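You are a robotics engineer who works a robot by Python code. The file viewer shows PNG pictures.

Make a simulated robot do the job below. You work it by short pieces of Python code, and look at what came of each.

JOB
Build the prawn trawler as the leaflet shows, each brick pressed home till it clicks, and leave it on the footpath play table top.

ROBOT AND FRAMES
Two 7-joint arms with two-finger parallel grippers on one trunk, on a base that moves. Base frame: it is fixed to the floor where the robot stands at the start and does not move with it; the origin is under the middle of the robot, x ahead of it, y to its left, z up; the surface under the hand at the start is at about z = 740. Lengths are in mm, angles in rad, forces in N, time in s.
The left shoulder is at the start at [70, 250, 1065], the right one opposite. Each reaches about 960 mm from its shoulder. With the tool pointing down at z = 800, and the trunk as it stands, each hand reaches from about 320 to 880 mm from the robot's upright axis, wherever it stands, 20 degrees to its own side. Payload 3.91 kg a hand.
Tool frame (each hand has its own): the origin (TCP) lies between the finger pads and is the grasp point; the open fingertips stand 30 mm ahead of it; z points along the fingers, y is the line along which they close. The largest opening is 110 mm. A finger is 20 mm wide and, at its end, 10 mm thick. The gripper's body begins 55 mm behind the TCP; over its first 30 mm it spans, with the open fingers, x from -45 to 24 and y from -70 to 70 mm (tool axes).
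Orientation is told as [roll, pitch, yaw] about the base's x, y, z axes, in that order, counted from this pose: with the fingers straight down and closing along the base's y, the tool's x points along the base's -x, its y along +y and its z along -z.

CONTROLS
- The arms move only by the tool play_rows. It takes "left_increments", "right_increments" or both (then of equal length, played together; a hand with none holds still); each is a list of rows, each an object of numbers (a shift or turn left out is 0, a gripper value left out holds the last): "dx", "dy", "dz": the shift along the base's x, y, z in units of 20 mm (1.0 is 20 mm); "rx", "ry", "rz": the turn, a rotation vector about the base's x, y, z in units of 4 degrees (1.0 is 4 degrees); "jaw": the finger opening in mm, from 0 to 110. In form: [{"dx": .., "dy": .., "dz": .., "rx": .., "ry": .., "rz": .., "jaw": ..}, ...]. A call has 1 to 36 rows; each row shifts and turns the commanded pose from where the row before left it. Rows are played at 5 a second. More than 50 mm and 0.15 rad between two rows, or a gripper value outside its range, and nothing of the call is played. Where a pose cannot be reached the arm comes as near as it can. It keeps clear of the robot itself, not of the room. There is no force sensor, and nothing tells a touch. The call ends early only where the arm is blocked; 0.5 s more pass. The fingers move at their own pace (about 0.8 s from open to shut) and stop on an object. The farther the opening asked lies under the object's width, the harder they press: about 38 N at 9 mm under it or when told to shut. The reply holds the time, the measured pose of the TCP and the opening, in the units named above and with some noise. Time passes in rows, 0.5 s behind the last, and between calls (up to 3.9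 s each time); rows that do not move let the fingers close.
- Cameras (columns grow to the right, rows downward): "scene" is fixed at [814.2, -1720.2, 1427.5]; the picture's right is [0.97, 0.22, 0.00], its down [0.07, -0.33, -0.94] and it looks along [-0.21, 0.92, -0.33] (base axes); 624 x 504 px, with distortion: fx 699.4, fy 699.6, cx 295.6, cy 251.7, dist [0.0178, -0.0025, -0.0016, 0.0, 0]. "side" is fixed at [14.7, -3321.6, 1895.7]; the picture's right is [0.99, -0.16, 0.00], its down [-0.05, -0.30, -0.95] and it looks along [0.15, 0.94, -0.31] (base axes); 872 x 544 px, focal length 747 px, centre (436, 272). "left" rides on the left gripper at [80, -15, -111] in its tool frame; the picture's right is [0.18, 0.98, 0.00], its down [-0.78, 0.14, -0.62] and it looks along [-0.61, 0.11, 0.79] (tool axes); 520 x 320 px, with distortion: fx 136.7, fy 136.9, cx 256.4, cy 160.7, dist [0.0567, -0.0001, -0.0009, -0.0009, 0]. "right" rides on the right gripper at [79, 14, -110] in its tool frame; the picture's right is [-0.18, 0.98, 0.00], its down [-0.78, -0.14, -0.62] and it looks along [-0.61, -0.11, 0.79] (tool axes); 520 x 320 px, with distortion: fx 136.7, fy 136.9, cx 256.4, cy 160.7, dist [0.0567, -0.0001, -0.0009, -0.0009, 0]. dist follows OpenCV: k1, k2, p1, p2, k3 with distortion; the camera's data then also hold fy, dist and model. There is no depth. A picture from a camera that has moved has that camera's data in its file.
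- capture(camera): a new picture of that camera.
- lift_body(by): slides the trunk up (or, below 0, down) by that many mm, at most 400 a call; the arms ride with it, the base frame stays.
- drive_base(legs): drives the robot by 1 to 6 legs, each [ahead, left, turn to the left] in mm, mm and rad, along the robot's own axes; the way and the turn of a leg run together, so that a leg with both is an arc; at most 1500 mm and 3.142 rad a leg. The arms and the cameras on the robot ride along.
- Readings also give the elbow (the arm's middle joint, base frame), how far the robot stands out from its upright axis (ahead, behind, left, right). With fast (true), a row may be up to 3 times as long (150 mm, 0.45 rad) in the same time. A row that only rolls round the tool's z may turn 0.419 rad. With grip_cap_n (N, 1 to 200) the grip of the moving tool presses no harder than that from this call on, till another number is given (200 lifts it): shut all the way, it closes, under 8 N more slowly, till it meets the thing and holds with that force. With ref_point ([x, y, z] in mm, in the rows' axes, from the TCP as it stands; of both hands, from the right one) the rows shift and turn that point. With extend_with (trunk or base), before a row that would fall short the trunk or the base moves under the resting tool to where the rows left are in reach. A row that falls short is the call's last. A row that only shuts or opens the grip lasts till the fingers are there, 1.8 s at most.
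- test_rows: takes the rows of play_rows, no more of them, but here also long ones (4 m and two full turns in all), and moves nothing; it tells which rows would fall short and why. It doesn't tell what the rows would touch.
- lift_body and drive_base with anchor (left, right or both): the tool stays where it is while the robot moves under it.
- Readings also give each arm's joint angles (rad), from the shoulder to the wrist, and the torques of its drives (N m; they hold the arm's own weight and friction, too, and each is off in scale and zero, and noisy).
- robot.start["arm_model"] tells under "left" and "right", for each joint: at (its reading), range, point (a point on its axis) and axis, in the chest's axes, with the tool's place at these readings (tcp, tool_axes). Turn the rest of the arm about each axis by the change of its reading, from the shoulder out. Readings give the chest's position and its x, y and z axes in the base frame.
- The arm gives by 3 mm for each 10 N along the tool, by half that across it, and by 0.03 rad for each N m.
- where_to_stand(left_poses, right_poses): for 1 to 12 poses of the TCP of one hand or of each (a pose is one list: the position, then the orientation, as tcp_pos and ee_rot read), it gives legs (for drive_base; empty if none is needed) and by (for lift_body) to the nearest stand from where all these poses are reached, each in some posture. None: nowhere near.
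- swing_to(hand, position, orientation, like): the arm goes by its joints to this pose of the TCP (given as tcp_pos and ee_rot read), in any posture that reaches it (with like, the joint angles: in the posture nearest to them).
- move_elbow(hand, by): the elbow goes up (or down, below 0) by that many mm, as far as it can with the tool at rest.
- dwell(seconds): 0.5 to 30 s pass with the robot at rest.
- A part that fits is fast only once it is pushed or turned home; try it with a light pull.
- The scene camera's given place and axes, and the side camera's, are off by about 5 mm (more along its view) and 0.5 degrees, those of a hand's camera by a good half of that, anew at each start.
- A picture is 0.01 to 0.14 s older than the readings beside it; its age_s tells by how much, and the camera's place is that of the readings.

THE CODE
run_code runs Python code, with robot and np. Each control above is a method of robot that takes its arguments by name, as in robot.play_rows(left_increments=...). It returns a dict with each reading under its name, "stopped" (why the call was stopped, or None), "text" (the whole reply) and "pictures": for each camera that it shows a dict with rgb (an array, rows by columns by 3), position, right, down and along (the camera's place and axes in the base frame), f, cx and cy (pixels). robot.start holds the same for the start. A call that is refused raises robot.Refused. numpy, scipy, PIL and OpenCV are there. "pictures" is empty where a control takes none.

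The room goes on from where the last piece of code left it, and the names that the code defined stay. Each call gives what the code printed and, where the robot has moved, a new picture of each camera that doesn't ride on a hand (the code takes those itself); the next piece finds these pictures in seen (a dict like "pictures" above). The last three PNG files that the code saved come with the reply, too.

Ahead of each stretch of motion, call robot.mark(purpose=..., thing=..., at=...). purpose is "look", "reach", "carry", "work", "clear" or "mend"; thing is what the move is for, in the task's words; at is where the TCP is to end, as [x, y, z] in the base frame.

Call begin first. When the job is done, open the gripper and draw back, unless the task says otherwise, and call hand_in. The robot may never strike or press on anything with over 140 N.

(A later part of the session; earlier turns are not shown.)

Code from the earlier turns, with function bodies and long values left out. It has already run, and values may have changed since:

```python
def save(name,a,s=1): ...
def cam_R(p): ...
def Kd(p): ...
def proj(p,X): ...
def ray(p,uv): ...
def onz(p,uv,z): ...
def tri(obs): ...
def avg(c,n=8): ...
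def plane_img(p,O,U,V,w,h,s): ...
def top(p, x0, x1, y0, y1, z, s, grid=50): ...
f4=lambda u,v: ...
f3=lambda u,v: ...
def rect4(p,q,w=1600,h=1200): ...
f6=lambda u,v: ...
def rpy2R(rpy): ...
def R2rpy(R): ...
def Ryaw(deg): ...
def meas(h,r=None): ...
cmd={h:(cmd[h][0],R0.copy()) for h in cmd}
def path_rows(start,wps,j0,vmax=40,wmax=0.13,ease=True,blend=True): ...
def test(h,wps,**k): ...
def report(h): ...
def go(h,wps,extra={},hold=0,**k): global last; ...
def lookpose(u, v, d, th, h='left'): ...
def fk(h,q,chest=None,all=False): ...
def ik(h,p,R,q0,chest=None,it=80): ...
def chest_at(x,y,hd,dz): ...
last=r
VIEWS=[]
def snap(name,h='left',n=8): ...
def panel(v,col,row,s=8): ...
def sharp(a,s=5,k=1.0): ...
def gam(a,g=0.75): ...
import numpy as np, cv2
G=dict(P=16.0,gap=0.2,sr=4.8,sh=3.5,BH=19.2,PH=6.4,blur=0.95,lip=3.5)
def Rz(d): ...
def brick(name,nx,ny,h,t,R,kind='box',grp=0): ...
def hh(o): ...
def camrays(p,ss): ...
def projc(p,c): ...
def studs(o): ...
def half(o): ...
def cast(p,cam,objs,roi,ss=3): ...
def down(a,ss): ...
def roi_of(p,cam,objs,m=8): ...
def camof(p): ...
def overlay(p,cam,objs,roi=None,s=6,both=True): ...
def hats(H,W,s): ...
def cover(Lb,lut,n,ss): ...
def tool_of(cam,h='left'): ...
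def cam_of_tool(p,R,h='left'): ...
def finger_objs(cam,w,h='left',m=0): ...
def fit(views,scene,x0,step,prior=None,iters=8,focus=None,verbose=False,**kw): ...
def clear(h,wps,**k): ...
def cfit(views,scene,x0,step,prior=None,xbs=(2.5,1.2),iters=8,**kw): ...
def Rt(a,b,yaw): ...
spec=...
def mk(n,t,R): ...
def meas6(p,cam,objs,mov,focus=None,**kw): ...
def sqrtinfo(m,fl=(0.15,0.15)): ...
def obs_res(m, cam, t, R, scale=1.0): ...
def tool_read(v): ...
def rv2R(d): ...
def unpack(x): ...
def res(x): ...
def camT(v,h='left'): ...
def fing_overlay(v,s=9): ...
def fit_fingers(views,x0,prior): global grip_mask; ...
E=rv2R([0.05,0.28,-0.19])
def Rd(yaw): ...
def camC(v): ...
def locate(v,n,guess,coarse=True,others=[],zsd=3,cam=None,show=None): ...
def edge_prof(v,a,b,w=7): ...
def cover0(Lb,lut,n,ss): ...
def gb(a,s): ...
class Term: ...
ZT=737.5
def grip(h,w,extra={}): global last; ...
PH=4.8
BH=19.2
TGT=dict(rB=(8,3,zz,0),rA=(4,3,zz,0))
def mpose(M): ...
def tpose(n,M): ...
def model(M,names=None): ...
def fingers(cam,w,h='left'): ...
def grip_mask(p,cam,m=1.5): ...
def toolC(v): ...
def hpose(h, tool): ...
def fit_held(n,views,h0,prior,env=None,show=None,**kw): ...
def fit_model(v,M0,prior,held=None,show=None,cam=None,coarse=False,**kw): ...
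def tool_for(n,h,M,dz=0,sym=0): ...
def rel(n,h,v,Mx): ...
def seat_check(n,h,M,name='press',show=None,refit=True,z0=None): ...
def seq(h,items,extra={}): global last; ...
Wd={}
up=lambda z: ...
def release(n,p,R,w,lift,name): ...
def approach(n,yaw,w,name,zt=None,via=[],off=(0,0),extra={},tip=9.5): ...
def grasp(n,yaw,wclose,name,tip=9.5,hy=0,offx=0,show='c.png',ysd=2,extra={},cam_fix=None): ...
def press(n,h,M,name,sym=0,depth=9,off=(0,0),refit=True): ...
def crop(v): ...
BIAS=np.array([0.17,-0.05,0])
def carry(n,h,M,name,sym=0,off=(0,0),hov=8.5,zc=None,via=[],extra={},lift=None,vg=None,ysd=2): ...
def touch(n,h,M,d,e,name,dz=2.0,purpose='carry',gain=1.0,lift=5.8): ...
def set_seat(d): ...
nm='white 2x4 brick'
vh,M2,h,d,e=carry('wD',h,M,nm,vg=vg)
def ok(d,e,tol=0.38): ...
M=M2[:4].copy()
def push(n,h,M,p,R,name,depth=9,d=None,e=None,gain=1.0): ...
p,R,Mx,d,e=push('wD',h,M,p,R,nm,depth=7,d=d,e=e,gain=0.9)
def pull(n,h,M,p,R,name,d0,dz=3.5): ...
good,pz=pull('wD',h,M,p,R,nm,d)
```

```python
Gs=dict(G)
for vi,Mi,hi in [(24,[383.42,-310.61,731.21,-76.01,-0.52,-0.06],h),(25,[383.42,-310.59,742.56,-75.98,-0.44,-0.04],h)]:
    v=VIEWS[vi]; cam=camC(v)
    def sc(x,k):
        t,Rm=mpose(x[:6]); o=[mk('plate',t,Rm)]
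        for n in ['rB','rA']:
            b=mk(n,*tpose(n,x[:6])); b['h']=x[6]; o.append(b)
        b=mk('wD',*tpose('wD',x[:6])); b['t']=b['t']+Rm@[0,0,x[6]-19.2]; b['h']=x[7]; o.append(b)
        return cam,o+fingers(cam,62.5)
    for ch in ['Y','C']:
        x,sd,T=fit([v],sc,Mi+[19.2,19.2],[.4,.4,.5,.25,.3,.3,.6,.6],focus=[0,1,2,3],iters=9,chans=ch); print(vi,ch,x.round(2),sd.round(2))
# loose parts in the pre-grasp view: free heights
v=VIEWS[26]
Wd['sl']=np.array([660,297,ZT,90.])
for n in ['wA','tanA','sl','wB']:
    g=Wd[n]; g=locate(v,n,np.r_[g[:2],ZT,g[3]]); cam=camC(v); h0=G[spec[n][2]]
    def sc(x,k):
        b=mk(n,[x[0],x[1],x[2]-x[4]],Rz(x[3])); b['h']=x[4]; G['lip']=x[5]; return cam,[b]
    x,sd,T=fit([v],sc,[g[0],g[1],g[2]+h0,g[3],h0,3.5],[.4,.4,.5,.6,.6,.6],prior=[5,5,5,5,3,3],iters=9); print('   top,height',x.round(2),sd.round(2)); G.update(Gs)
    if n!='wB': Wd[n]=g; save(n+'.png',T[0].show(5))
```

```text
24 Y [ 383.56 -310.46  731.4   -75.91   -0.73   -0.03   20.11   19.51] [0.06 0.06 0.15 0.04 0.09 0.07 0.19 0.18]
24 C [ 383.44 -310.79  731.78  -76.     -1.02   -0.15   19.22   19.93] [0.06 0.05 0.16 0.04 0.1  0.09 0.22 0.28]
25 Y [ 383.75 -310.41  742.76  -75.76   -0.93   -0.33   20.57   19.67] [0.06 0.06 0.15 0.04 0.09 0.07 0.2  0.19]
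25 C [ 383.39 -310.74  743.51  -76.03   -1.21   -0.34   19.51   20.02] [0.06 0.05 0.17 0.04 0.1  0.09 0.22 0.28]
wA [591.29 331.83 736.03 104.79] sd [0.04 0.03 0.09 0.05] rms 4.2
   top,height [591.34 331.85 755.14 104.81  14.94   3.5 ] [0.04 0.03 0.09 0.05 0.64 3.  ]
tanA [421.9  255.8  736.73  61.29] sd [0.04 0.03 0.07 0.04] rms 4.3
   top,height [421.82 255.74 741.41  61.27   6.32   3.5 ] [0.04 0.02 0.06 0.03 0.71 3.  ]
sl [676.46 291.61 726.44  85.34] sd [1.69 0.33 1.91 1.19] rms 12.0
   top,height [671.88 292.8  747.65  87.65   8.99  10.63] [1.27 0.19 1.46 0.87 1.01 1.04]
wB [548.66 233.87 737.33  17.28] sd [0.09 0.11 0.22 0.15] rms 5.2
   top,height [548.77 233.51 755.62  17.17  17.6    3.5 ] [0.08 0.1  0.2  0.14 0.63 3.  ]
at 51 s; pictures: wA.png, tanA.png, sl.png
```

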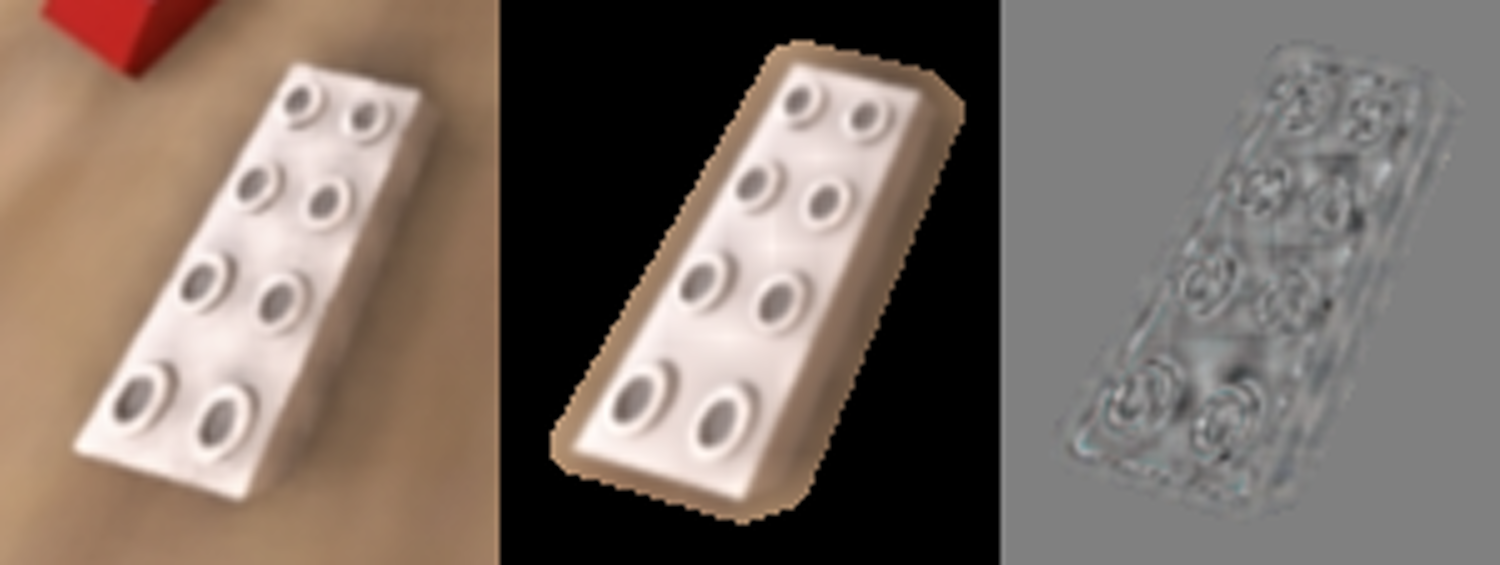

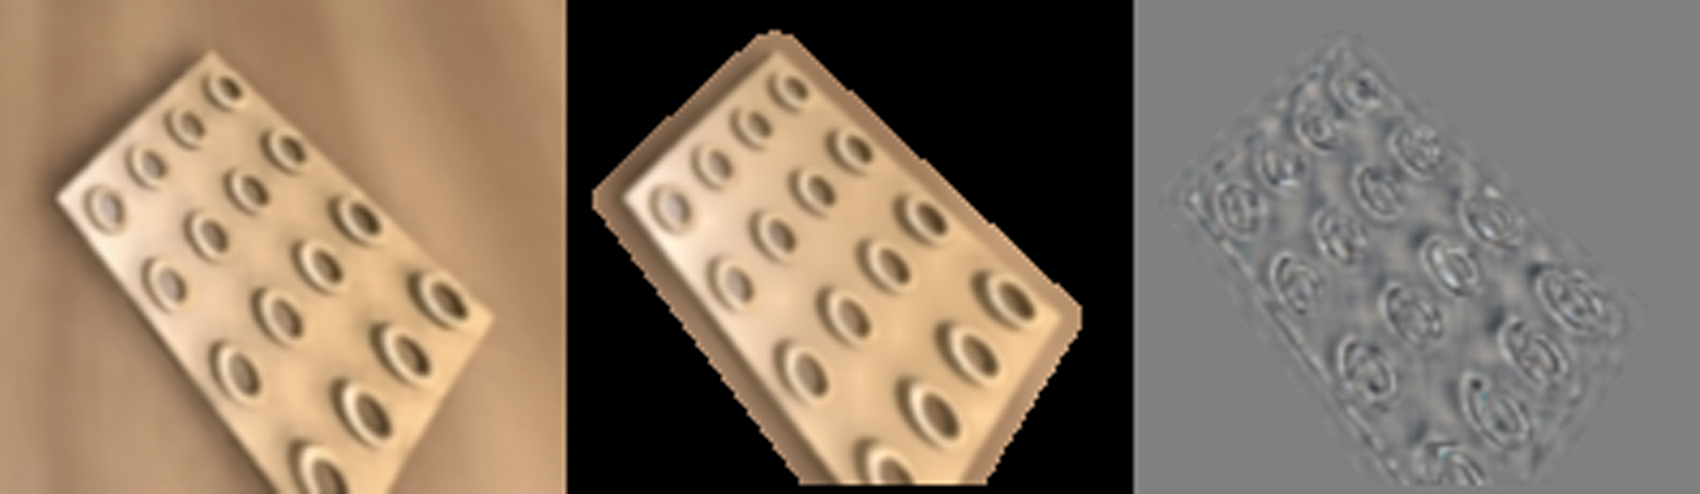

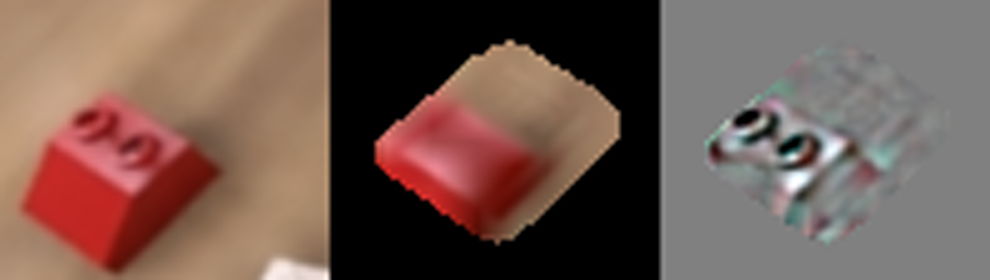

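```python
BIAS=np.array([-0.2,0,0.7])
vg,h=grasp('wB',Wd['wB'][3]-90,50,nm,tip=6,hy=90,offx=3.8)
vh,M2,h,d,e=carry('wB',h,M,nm,vg=vg,off=(-1.8,0))
```

```text
left t 52.4 pos [547.7 231.6 773. ] err [-2.   1.6 -0.5] rot err deg [ 0.17 -0.1   0.11] w 62.8 stopped None
view 27 grip wB mount [  81.1  -13.8 -111.6]
held wB [ 3.4   0.12 36.07 89.96 -0.04 -0.04] sd [0.08 0.09 0.09 0.15 0.1  0.1 ] [4.8]
leaflet clearance 106 lowest z 756 rows 17
left t 56.3 pos [ 369.  -250.1  806.1] err [ 0.8  0.  -1.4] rot err deg [-0.04  0.24  0.19] w 62.8 stopped None
view 28 hover wB mount [  80.1  -15.3 -110.9]
model [ 382.2  -309.46  738.98  -76.49   -0.28    0.12] sd [0.09 0.07 0.21 0.06 0.13 0.09] 4.6
held wB [ 3.41  0.17 36.11 89.93 -0.06 -0.05] sd [0.06 0.05 0.08 0.1  0.09 0.09] [4.9, 5.2]
  part off its seat (i,j,up) [-0.28  0.28  8.66] deg [0.17 0.23 0.47]
at 56 s; pictures: scene, side, a.png, b.png, c.png
```

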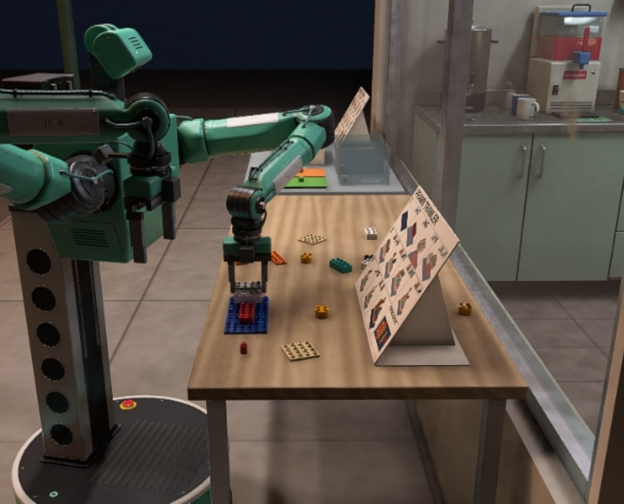

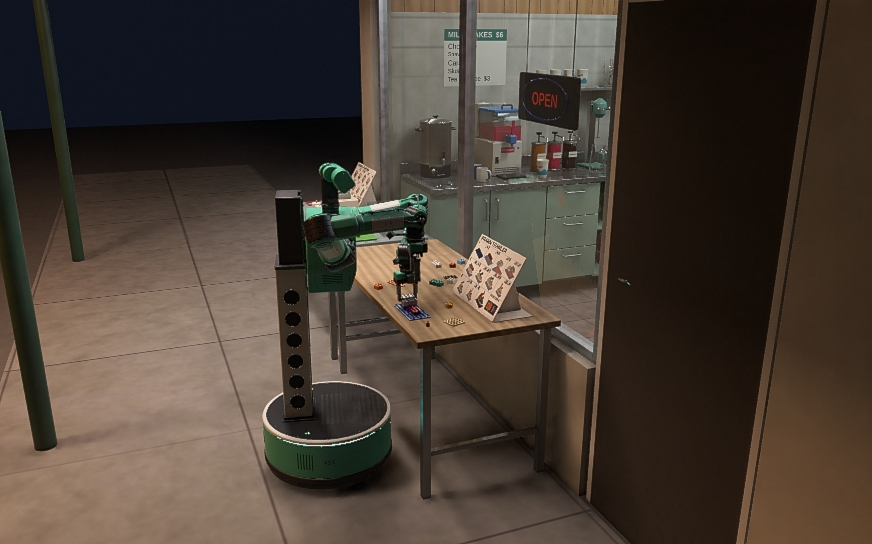

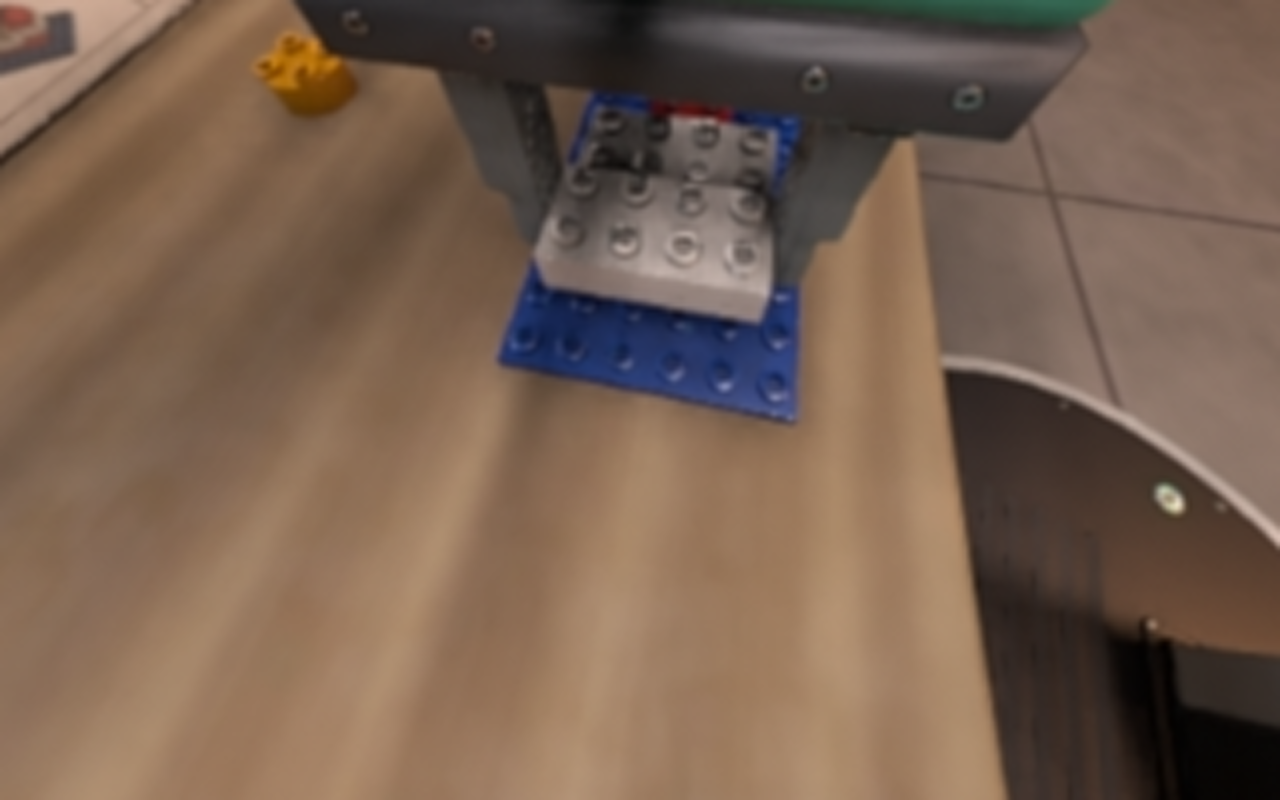

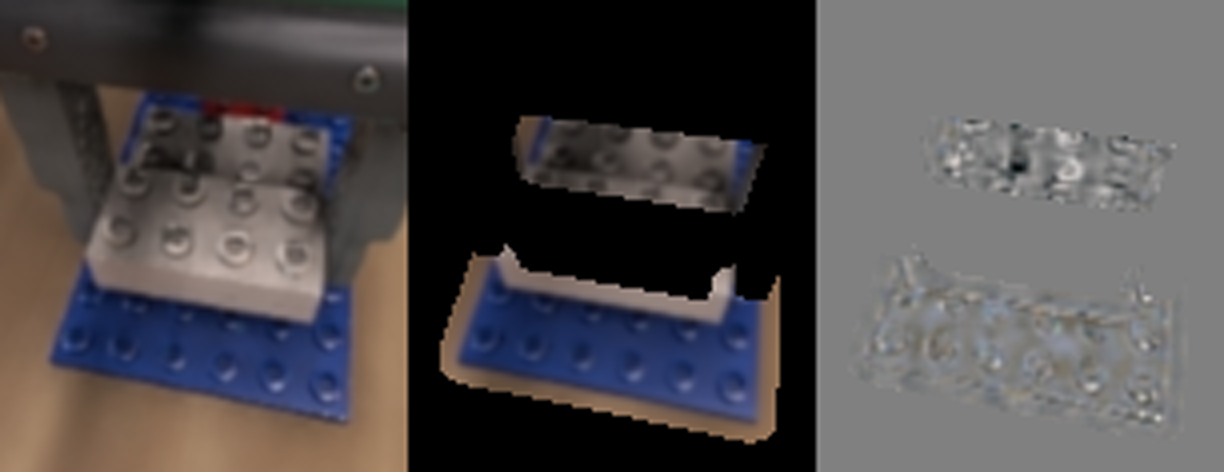

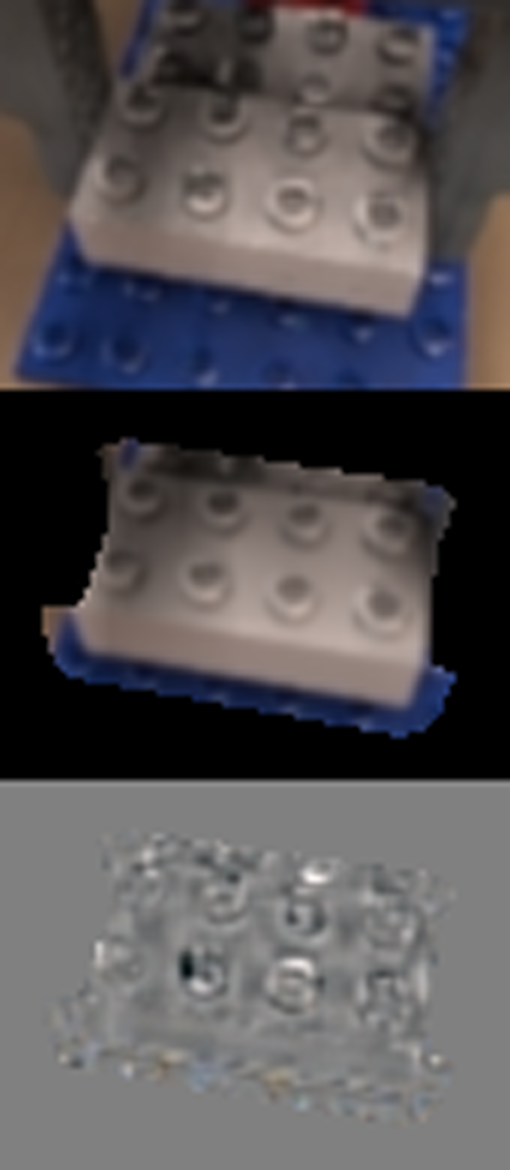

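```python
M=M2[:4].copy(); set_seat(d)
p,R,Mx,d,e=touch('wB',h,M,d,e,nm)
if ok(d,e,0.45): p,R,Mx,d,e=push('wB',h,M,p,R,nm,depth=5)
```

```text
seat z 798.8
left t 57.4 pos [ 368.1 -250.   801.6] err [0.2 0.3 0.8] rot err deg [0.03 0.43 0.14] w 62.8 stopped None
view 29 touch wB mount [  81.4  -15.8 -110.2]
model [ 382.57 -309.57  736.33  -76.48    0.49   -0.24] sd [0.09 0.07 0.23 0.06 0.14 0.11] 4.5
  part off its seat (i,j,up) [-0.74 -0.05  3.9 ] deg [-0.36 -0.44 -0.01]
at 57 s; pictures: scene, side, a.png
```

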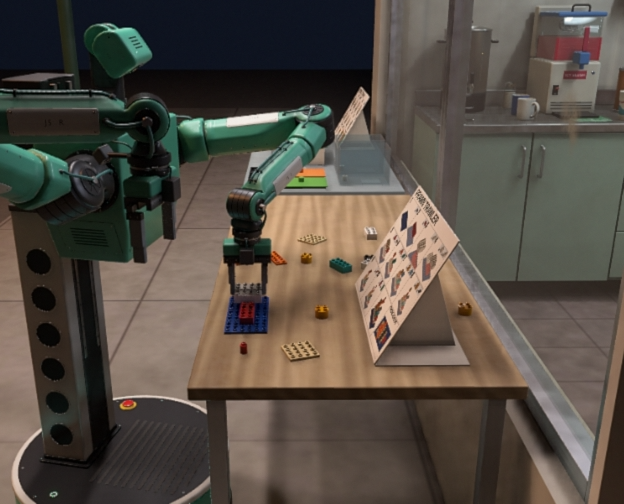

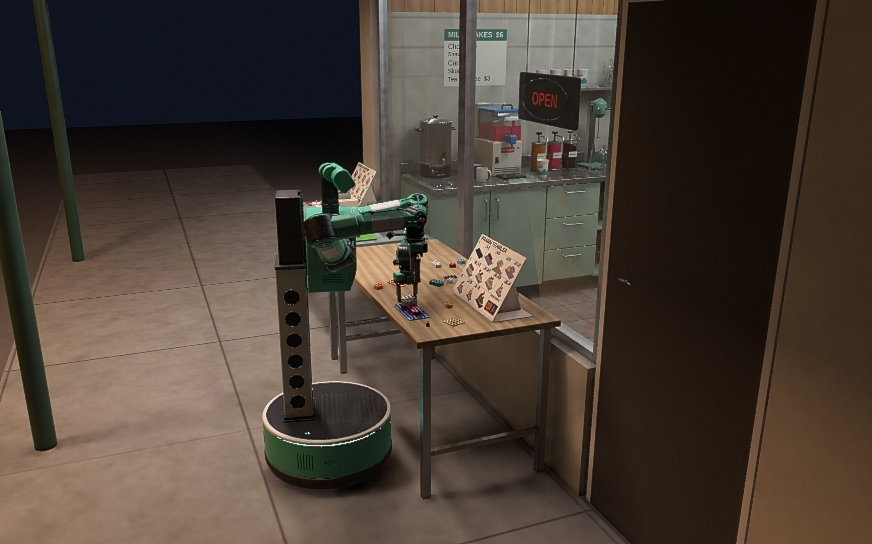

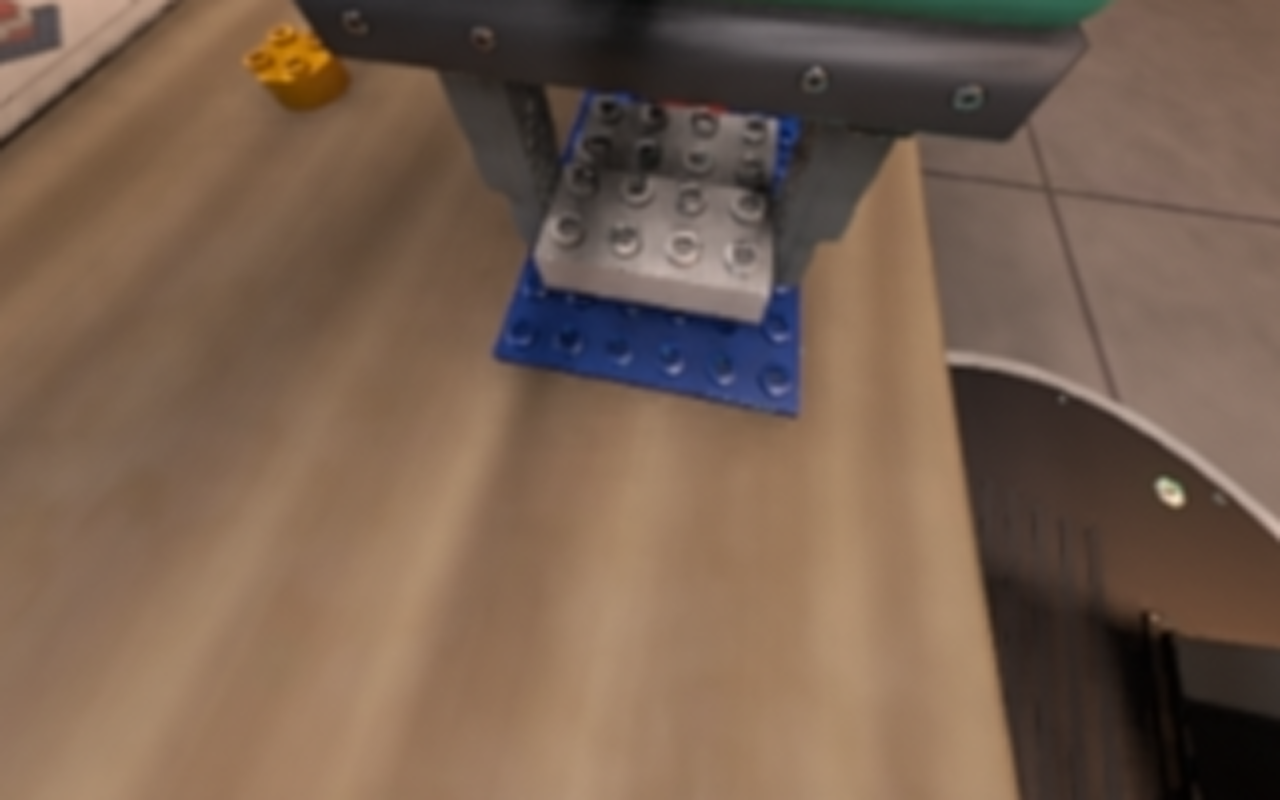

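```python
p,R,Mx,d,e=push('wB',h,M,p,R,nm,depth=5,d=d,e=e,gain=1.2)
```

```text
left t 58.8 pos [ 366.7 -251.1  798.3] err [-1.4 -0.2  4.5] rot err deg [-0.08  0.17  0.08] w 62.8 stopped None
view 30 press wB mount [  80.   -14.1 -112.8]
model [ 382.6  -310.19  733.5   -76.53   -0.23   -0.14] sd [0.1  0.08 0.26 0.07 0.16 0.12] 4.7
  part off its seat (i,j,up) [-0.38 -0.06  0.48] deg [-0.09  0.24  0.04]
  force about 18 N [19.54, 0.13, 9.23, 0.12, 0.15, -0.07, 0.19]
at 59 s; pictures: scene, side, a.png
```

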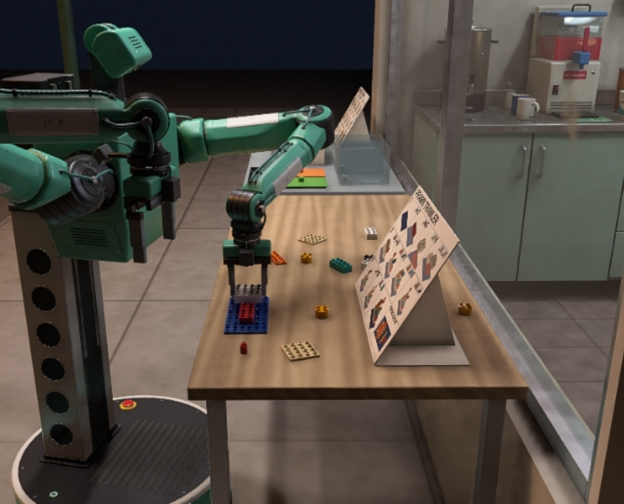

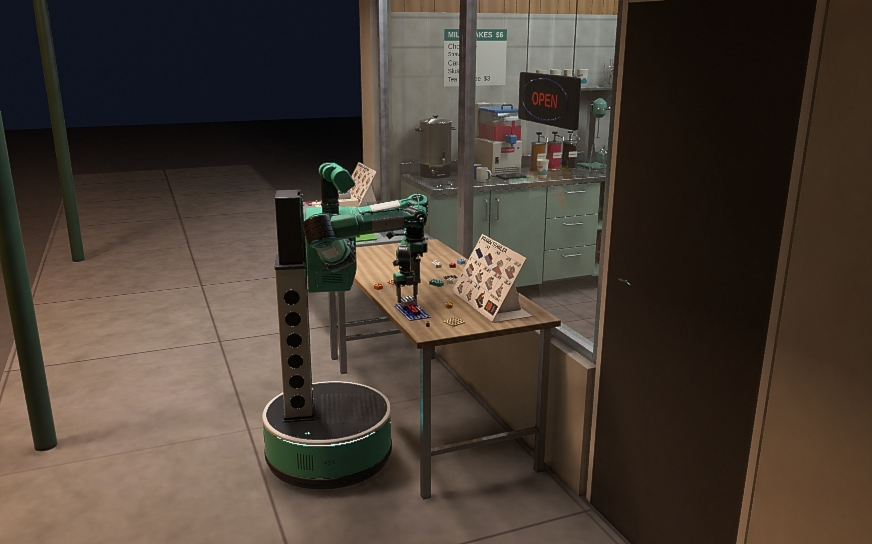

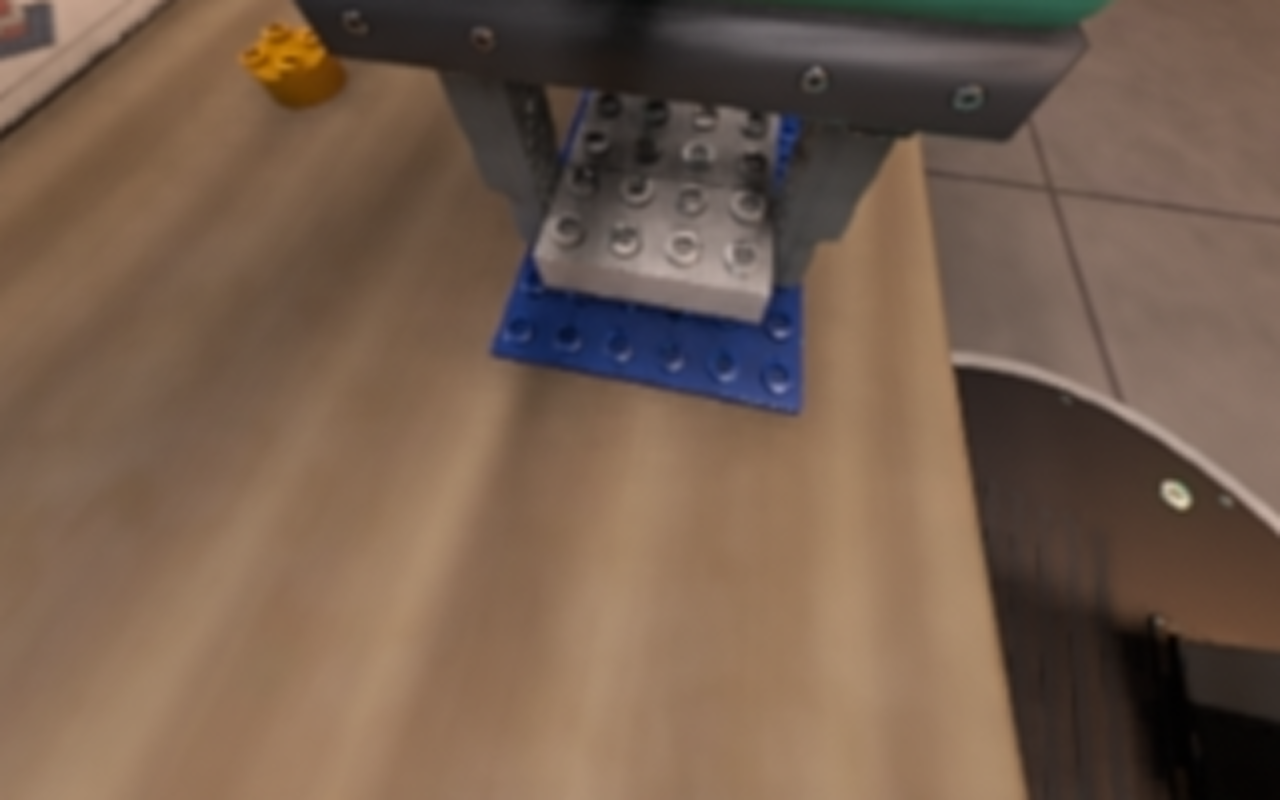

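```python
M[:2]=Mx[:2]; M[3]=Mx[3]
release('wB',p+up(d[2]),R,84,32,nm)
v=approach('wA',Wd['wA'][3]-90,84,nm,tip=6,zt=830)
```

```text
left t 60.7 pos [ 368.1 -250.6  830.7] err [-0.   0.3 -0.6] rot err deg [ 0.07  0.27 -0.15] w 83.9 stopped None
leaflet clearance 127 lowest z 775 rows 18
left t 64.7 pos [592.5 334.7 804.2] err [ 1.2  2.9 -1.1] rot err deg [-0.36  0.05 -0.15] w 83.9 stopped None
view 31 pre wA mount [  82.1  -14.  -111.6]
wA [589.87 333.84 739.41 104.66] sd [0.09 0.06 0.17 0.11] rms 4.9
at 65 s; pictures: scene, side, b.png, a.png
```

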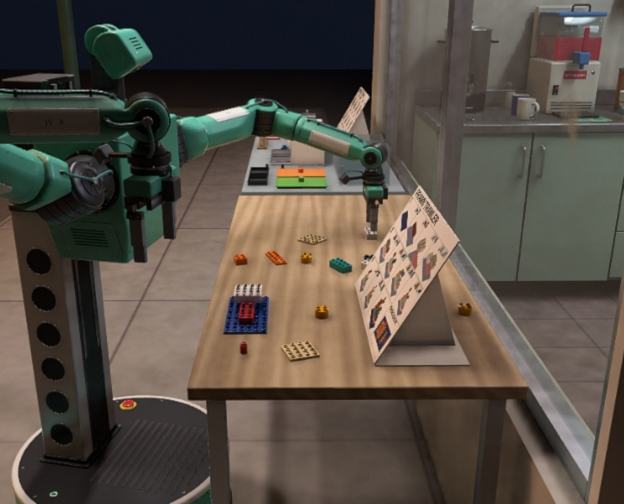

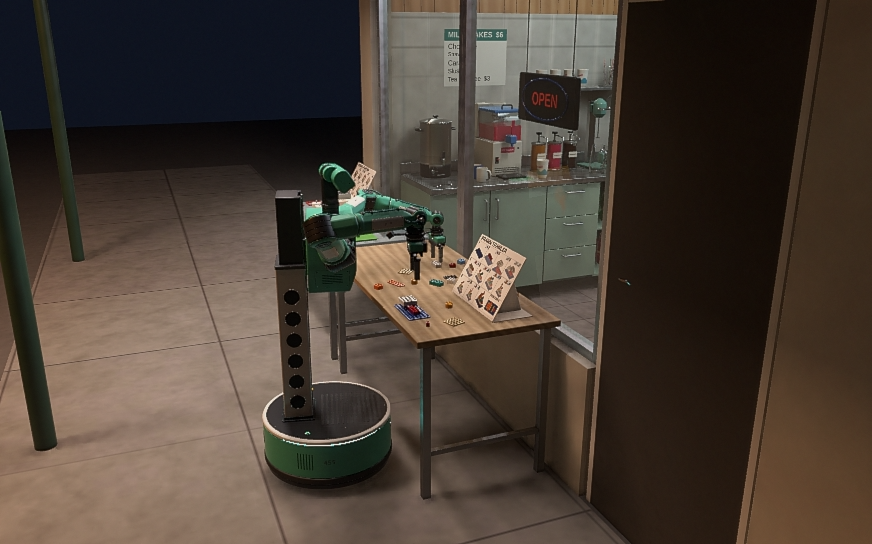

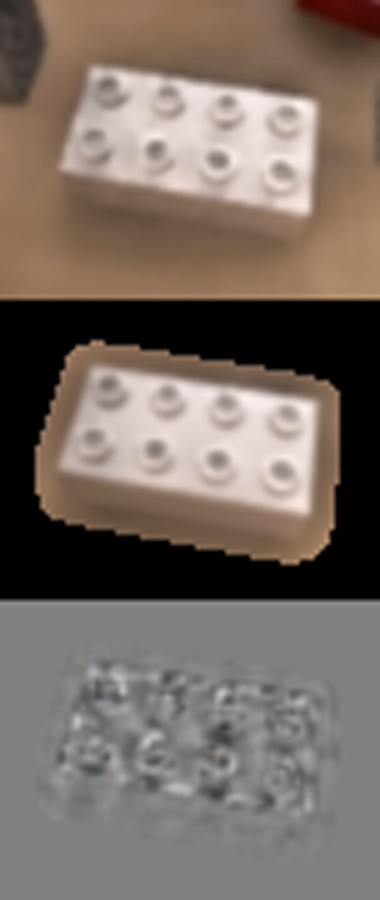

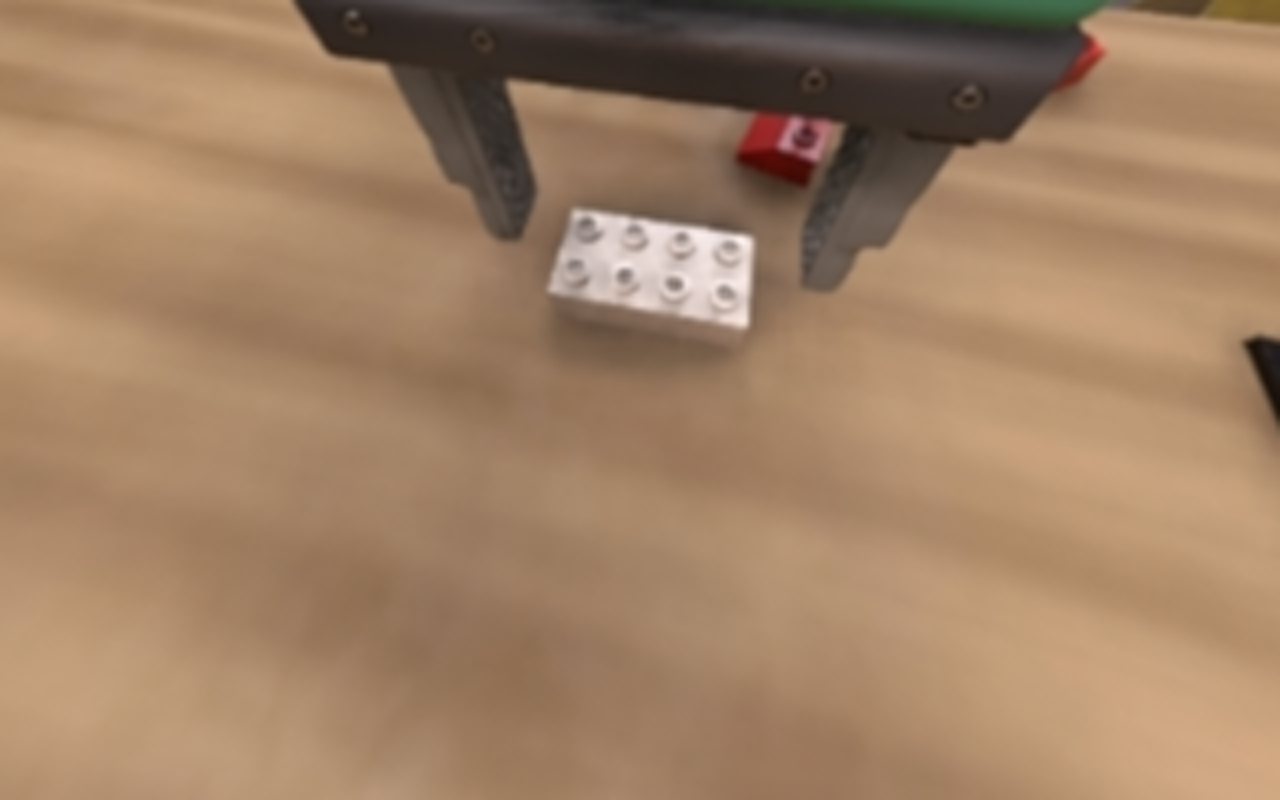

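```python
BIAS=np.array([-0.3,-0.03,0.6])
vg,h=grasp('wA',Wd['wA'][3]-90,50,nm,tip=6,hy=90)
vh,M2,h,d,e=carry('wA',h,M,nm,vg=vg,off=(2.2,0),zc=842,lift=40)
```

```text
left t 66.5 pos [590.2 335.2 772. ] err [-0.9  1.1 -1.5] rot err deg [-0.24  0.03 -0.01] w 62.6 stopped None
view 32 grip wA mount [  79.7  -14.  -112.6]
held wA [-0.26  0.19 35.86 89.99 -0.12  0.03] sd [0.07 0.07 0.09 0.12 0.09 0.1 ] [5.4]
leaflet clearance 106 lowest z 756 rows 22
left t 71.8 pos [ 382.5 -311.5  805.9] err [-0.4  0.7 -1.4] rot err deg [-0.08  0.04 -0.16] w 62.6 stopped None
view 33 hover wA mount [  80.8  -15.4 -110. ]
model [ 382.75 -309.54  740.74  -76.55   -0.39    0.06] sd [0.02 0.02 0.06 0.02 0.02 0.03] 4.6
held wA [-0.21  0.19 35.64 89.94 -0.31  0.04] sd [0.07 0.06 0.08 0.1  0.09 0.09] [5.3, 5.1]
  part off its seat (i,j,up) [ 2.94 -0.38  6.93] deg [ 0.16  0.18 -0.03]
at 72 s; pictures: scene, side, a.png, b.png, c.png
```

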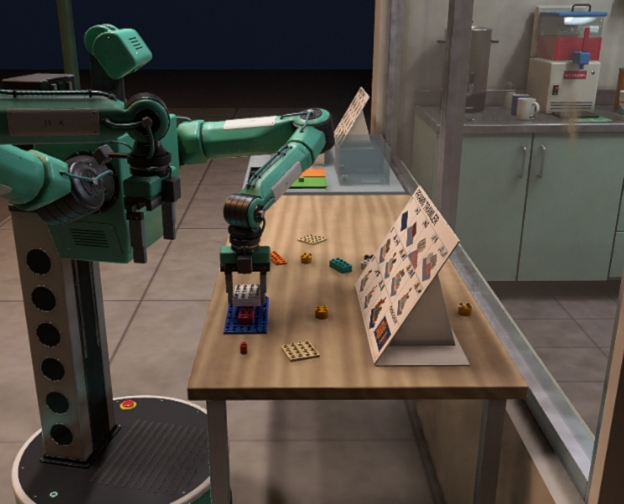

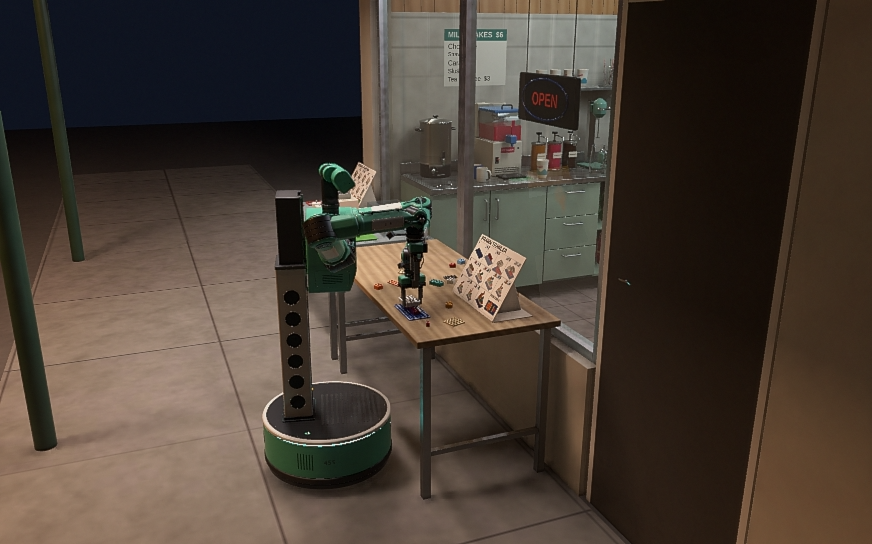

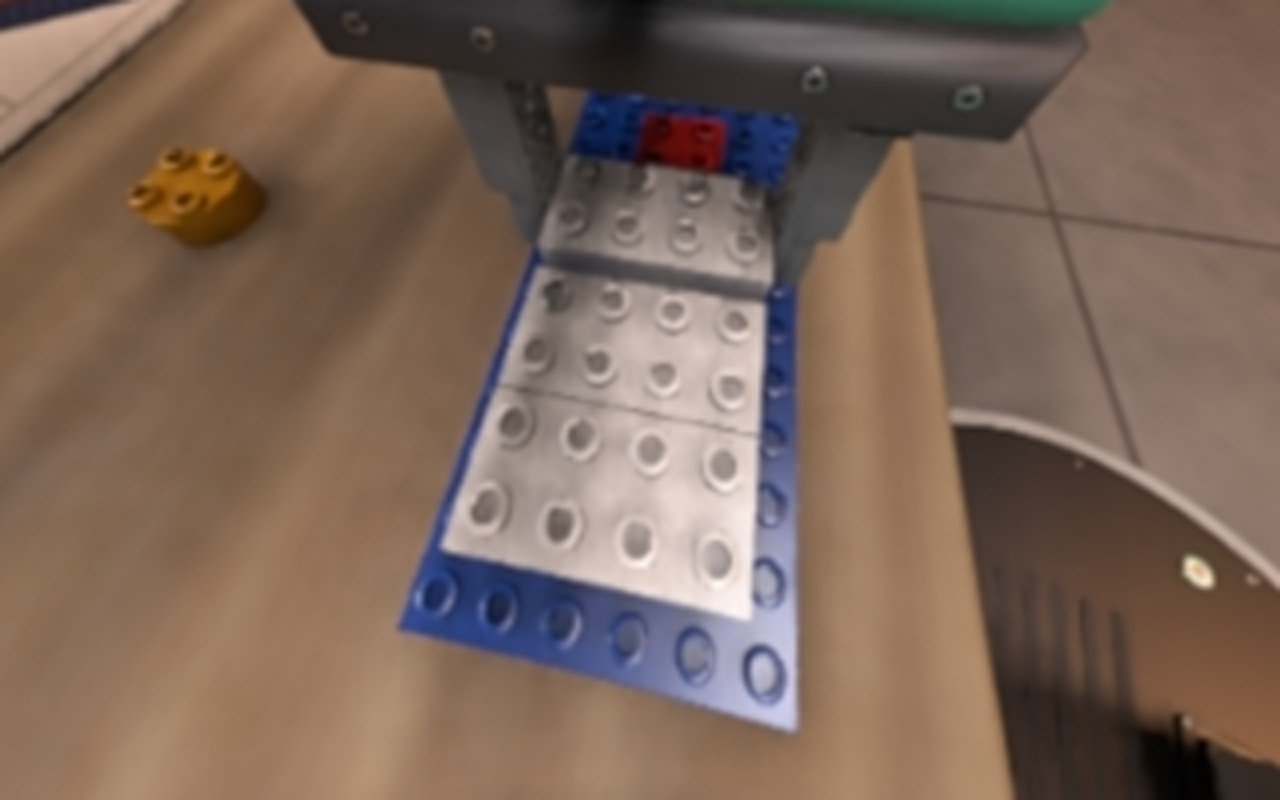

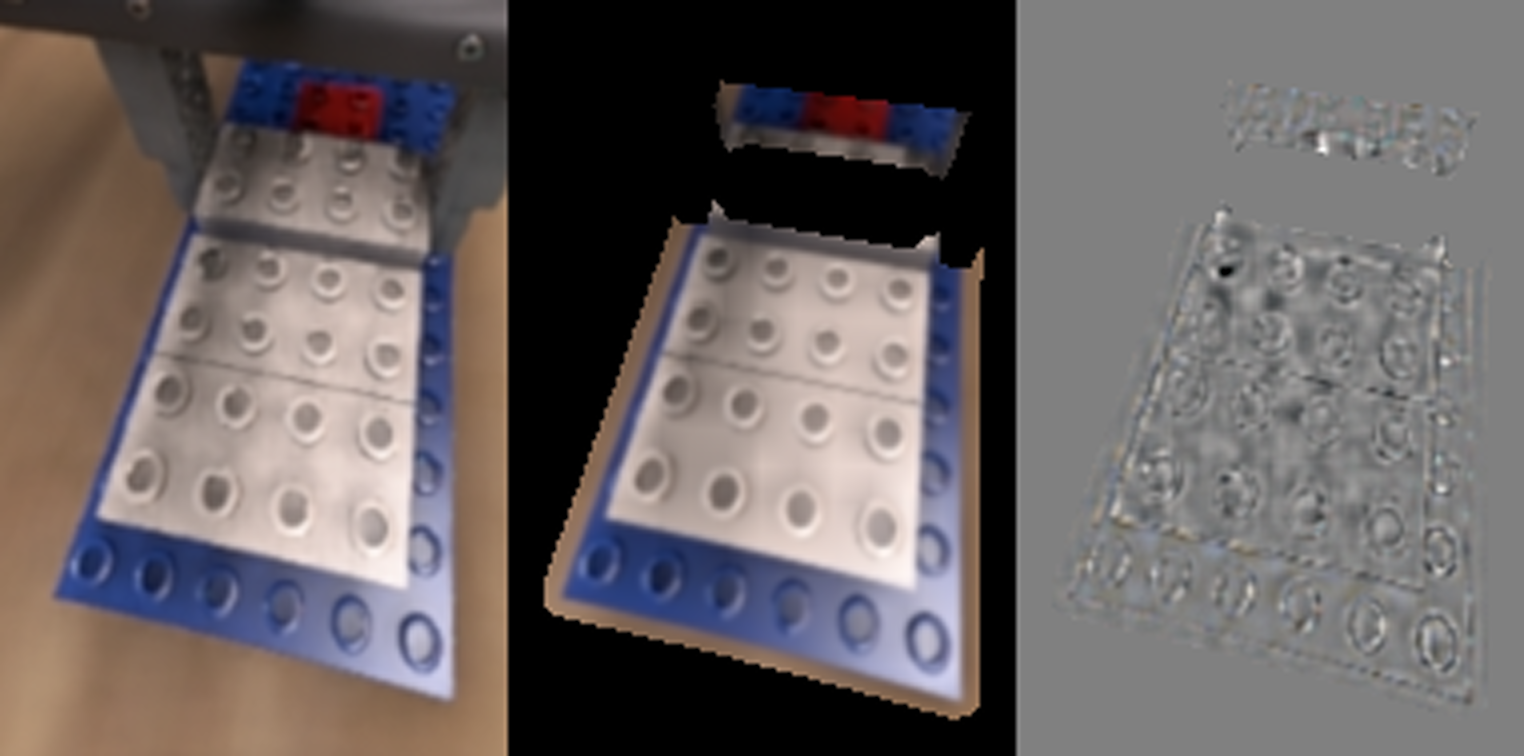

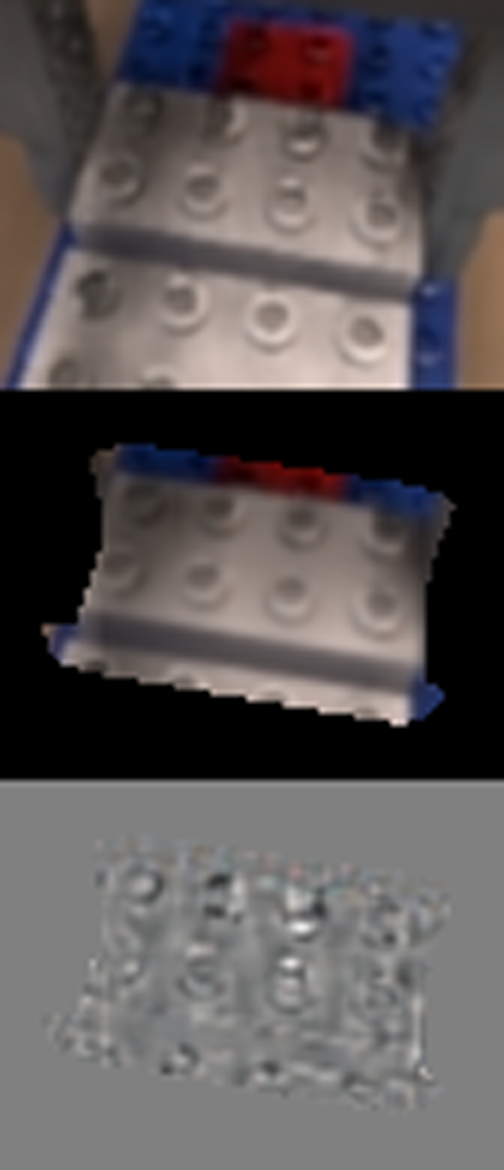

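```python
v=vh; cam=camC(v); ex=[mk('wA',*hpose(h,toolC(v)))]+fingers(cam,62.6); Gs=dict(G)
for ch in ['Y','C']:
  for free in [0,1]:
    def sc(x,k):
        G['gap']=x[8];G['sh']=x[9]
        t,Rm=mpose(x[:6]); o=[mk('plate',t,Rm)]
        for n in ['rB','rA']:
            b=mk(n,*tpose(n,x[:6])); b['h']=x[6]; o.append(b)
        for n in ['wD','wB']:
            b=mk(n,*tpose(n,x[:6])); b['t']=b['t']+Rm@[0,0,x[6]-19.2]; b['h']=x[7]-x[6]; o.append(b)
        return cam,o+ex
    x,sd,T=fit([v],sc,list(M2)+[19.2,38.4,0.3,4.5],[.4,.4,.5,.25,.3,.3,.6,.6,.4,.5],prior=[9,9,9,9,1,1,3,5,1 if free else .001,1 if free else .001],focus=[0,1,2,3,4],iters=10,chans=ch); print(ch,free,x.round(2),sd.round(2)); G.update(Gs)
S4=avg('scene',16)
save('a.png',cv2.resize(S4['rgb'][262:345,210:300],None,fx=13,fy=13,interpolation=cv2.INTER_LANCZOS4))
```

```text
Y 0 [ 382.82 -309.48  739.75  -76.51   -0.29    0.02   18.88   39.75    0.3     4.5 ] [0.04 0.03 0.12 0.02 0.04 0.04 0.7  0.13 0.   0.  ]
Y 1 [ 382.79 -309.48  739.93  -76.52   -0.35    0.03   18.85   39.81    0.4     4.38] [0.04 0.03 0.14 0.02 0.04 0.04 0.71 0.14 0.05 0.14]
C 0 [ 382.77 -309.49  740.2   -76.5    -0.4    -0.13   19.34   40.04    0.3     4.5 ] [0.03 0.02 0.09 0.02 0.03 0.05 0.49 0.16 0.   0.  ]
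C 1 [ 382.79 -309.51  739.66  -76.52   -0.34   -0.12   19.97   40.34    0.17    5.52] [0.03 0.03 0.13 0.02 0.04 0.05 0.39 0.17 0.06 0.19]
at 72 s; pictures: a.png
```

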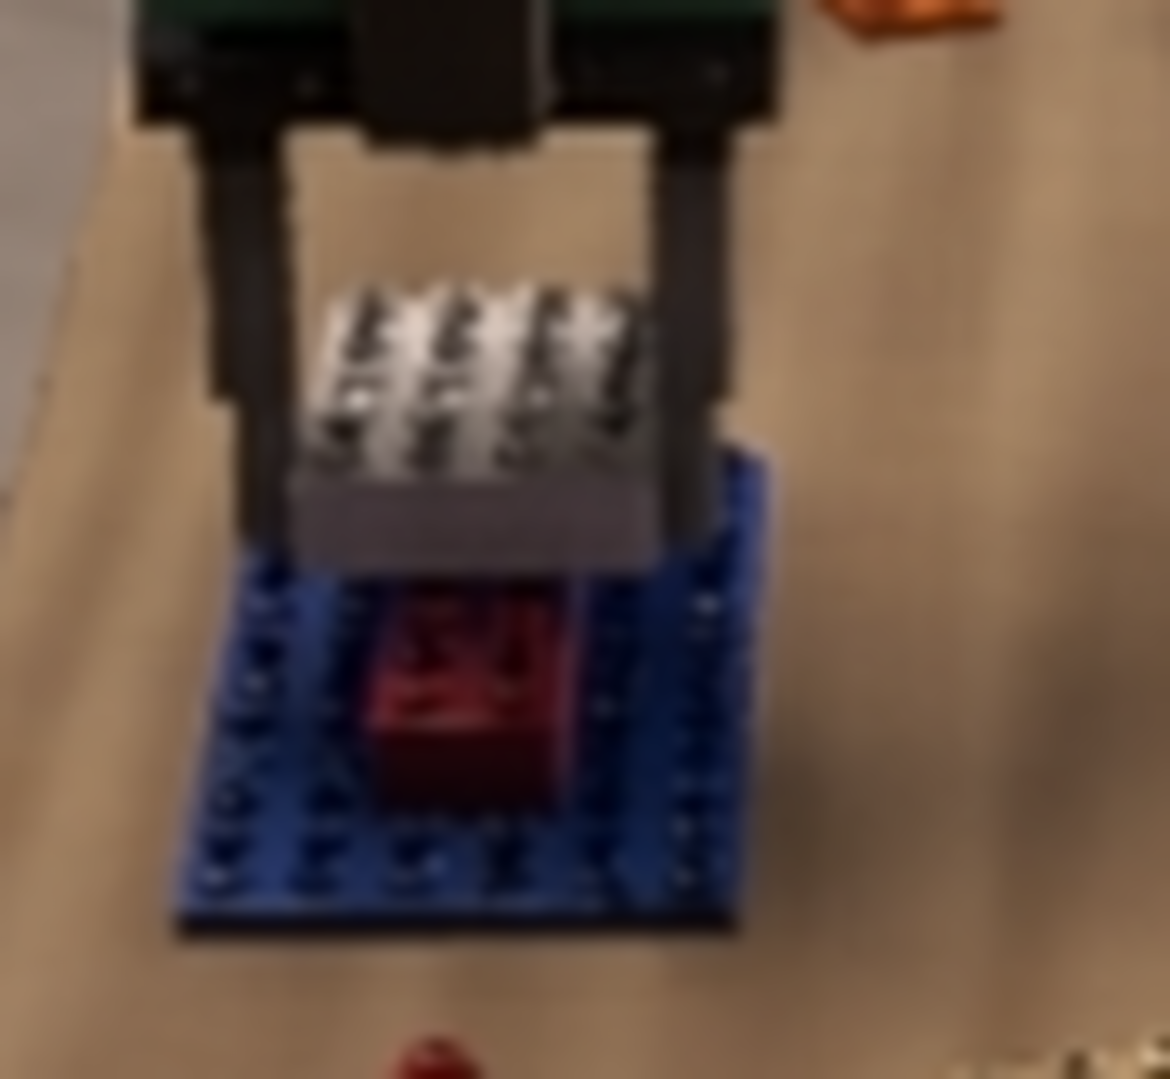

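```python
def set_heights(bh,ph,zt):
    global BH,PH,ZT
    BH,PH,ZT=bh,ph,zt; G['BH']=bh; G['PH']=ph
    lay=dict(rB=(0,1),rA=(0,1),wD=(1,1),wB=(1,1),wA=(1,1),wC=(1,1),w22=(1,1),tanA=(2,1),tanB=(2,1),sl=(2,1),o22=(2,2),teal=(2,2),yA=(2,2),lb=(3,2),yB=(3,2),yC=(4,2),blk=(4,2),op=(5,2),r1=(5,3),g1=(5,3))
    for n,(a,b) in lay.items(): t=TGT[n]; TGT[n]=(t[0],t[1],a*bh+b*ph,t[3])
set_heights(19.7,5.2,737.1); h[2]+=0.45
M2=fit_model(vh,M2-[0,0,1.3,0,0,0],[3,3,3,2,.3,.3],held=('wA',h)); h=fit_held('wA',[vg,vh],h,[3,3,.1,2,.1,.1],env=[None,model(M2)]); d,e=rel('wA',h,vh,M2)
BIAS=np.array([-0.05,-0.03,0.]); M=M2[:4].copy(); set_seat(d)
p,R,Mx,d,e=touch('wA',h,M,d,e,nm)
if ok(d,e,0.45): p,R,Mx,d,e=push('wA',h,M,p,R,nm,depth=7)
```

```text
model [ 382.79 -309.49  739.7   -76.52   -0.32    0.  ] sd [0.02 0.02 0.05 0.02 0.02 0.03] 4.5
held wA [-0.13  0.17 35.92 89.9  -0.45  0.05] sd [0.07 0.05 0.08 0.1  0.09 0.09] [5.2, 5.1]
  part off its seat (i,j,up) [ 2.89 -0.42  6.8 ] deg [ 0.1  -0.02 -0.1 ]
seat z 800.53
left t 72.9 pos [ 382.6 -309.4  801.1] err [ 0.  -0.2 -1.4] rot err deg [-0.08  0.04 -0.26] w 62.6 stopped None
view 34 touch wA mount [  81.1  -14.5 -113.4]
model [ 382.11 -309.67  738.51  -76.41   -0.41    0.05] sd [0.02 0.02 0.06 0.02 0.03 0.03] 4.7
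  part off its seat (i,j,up) [-0.05  0.65  3.2 ] deg [ 0.17  0.06 -0.11]
at 73 s; pictures: scene, side, a.png
```

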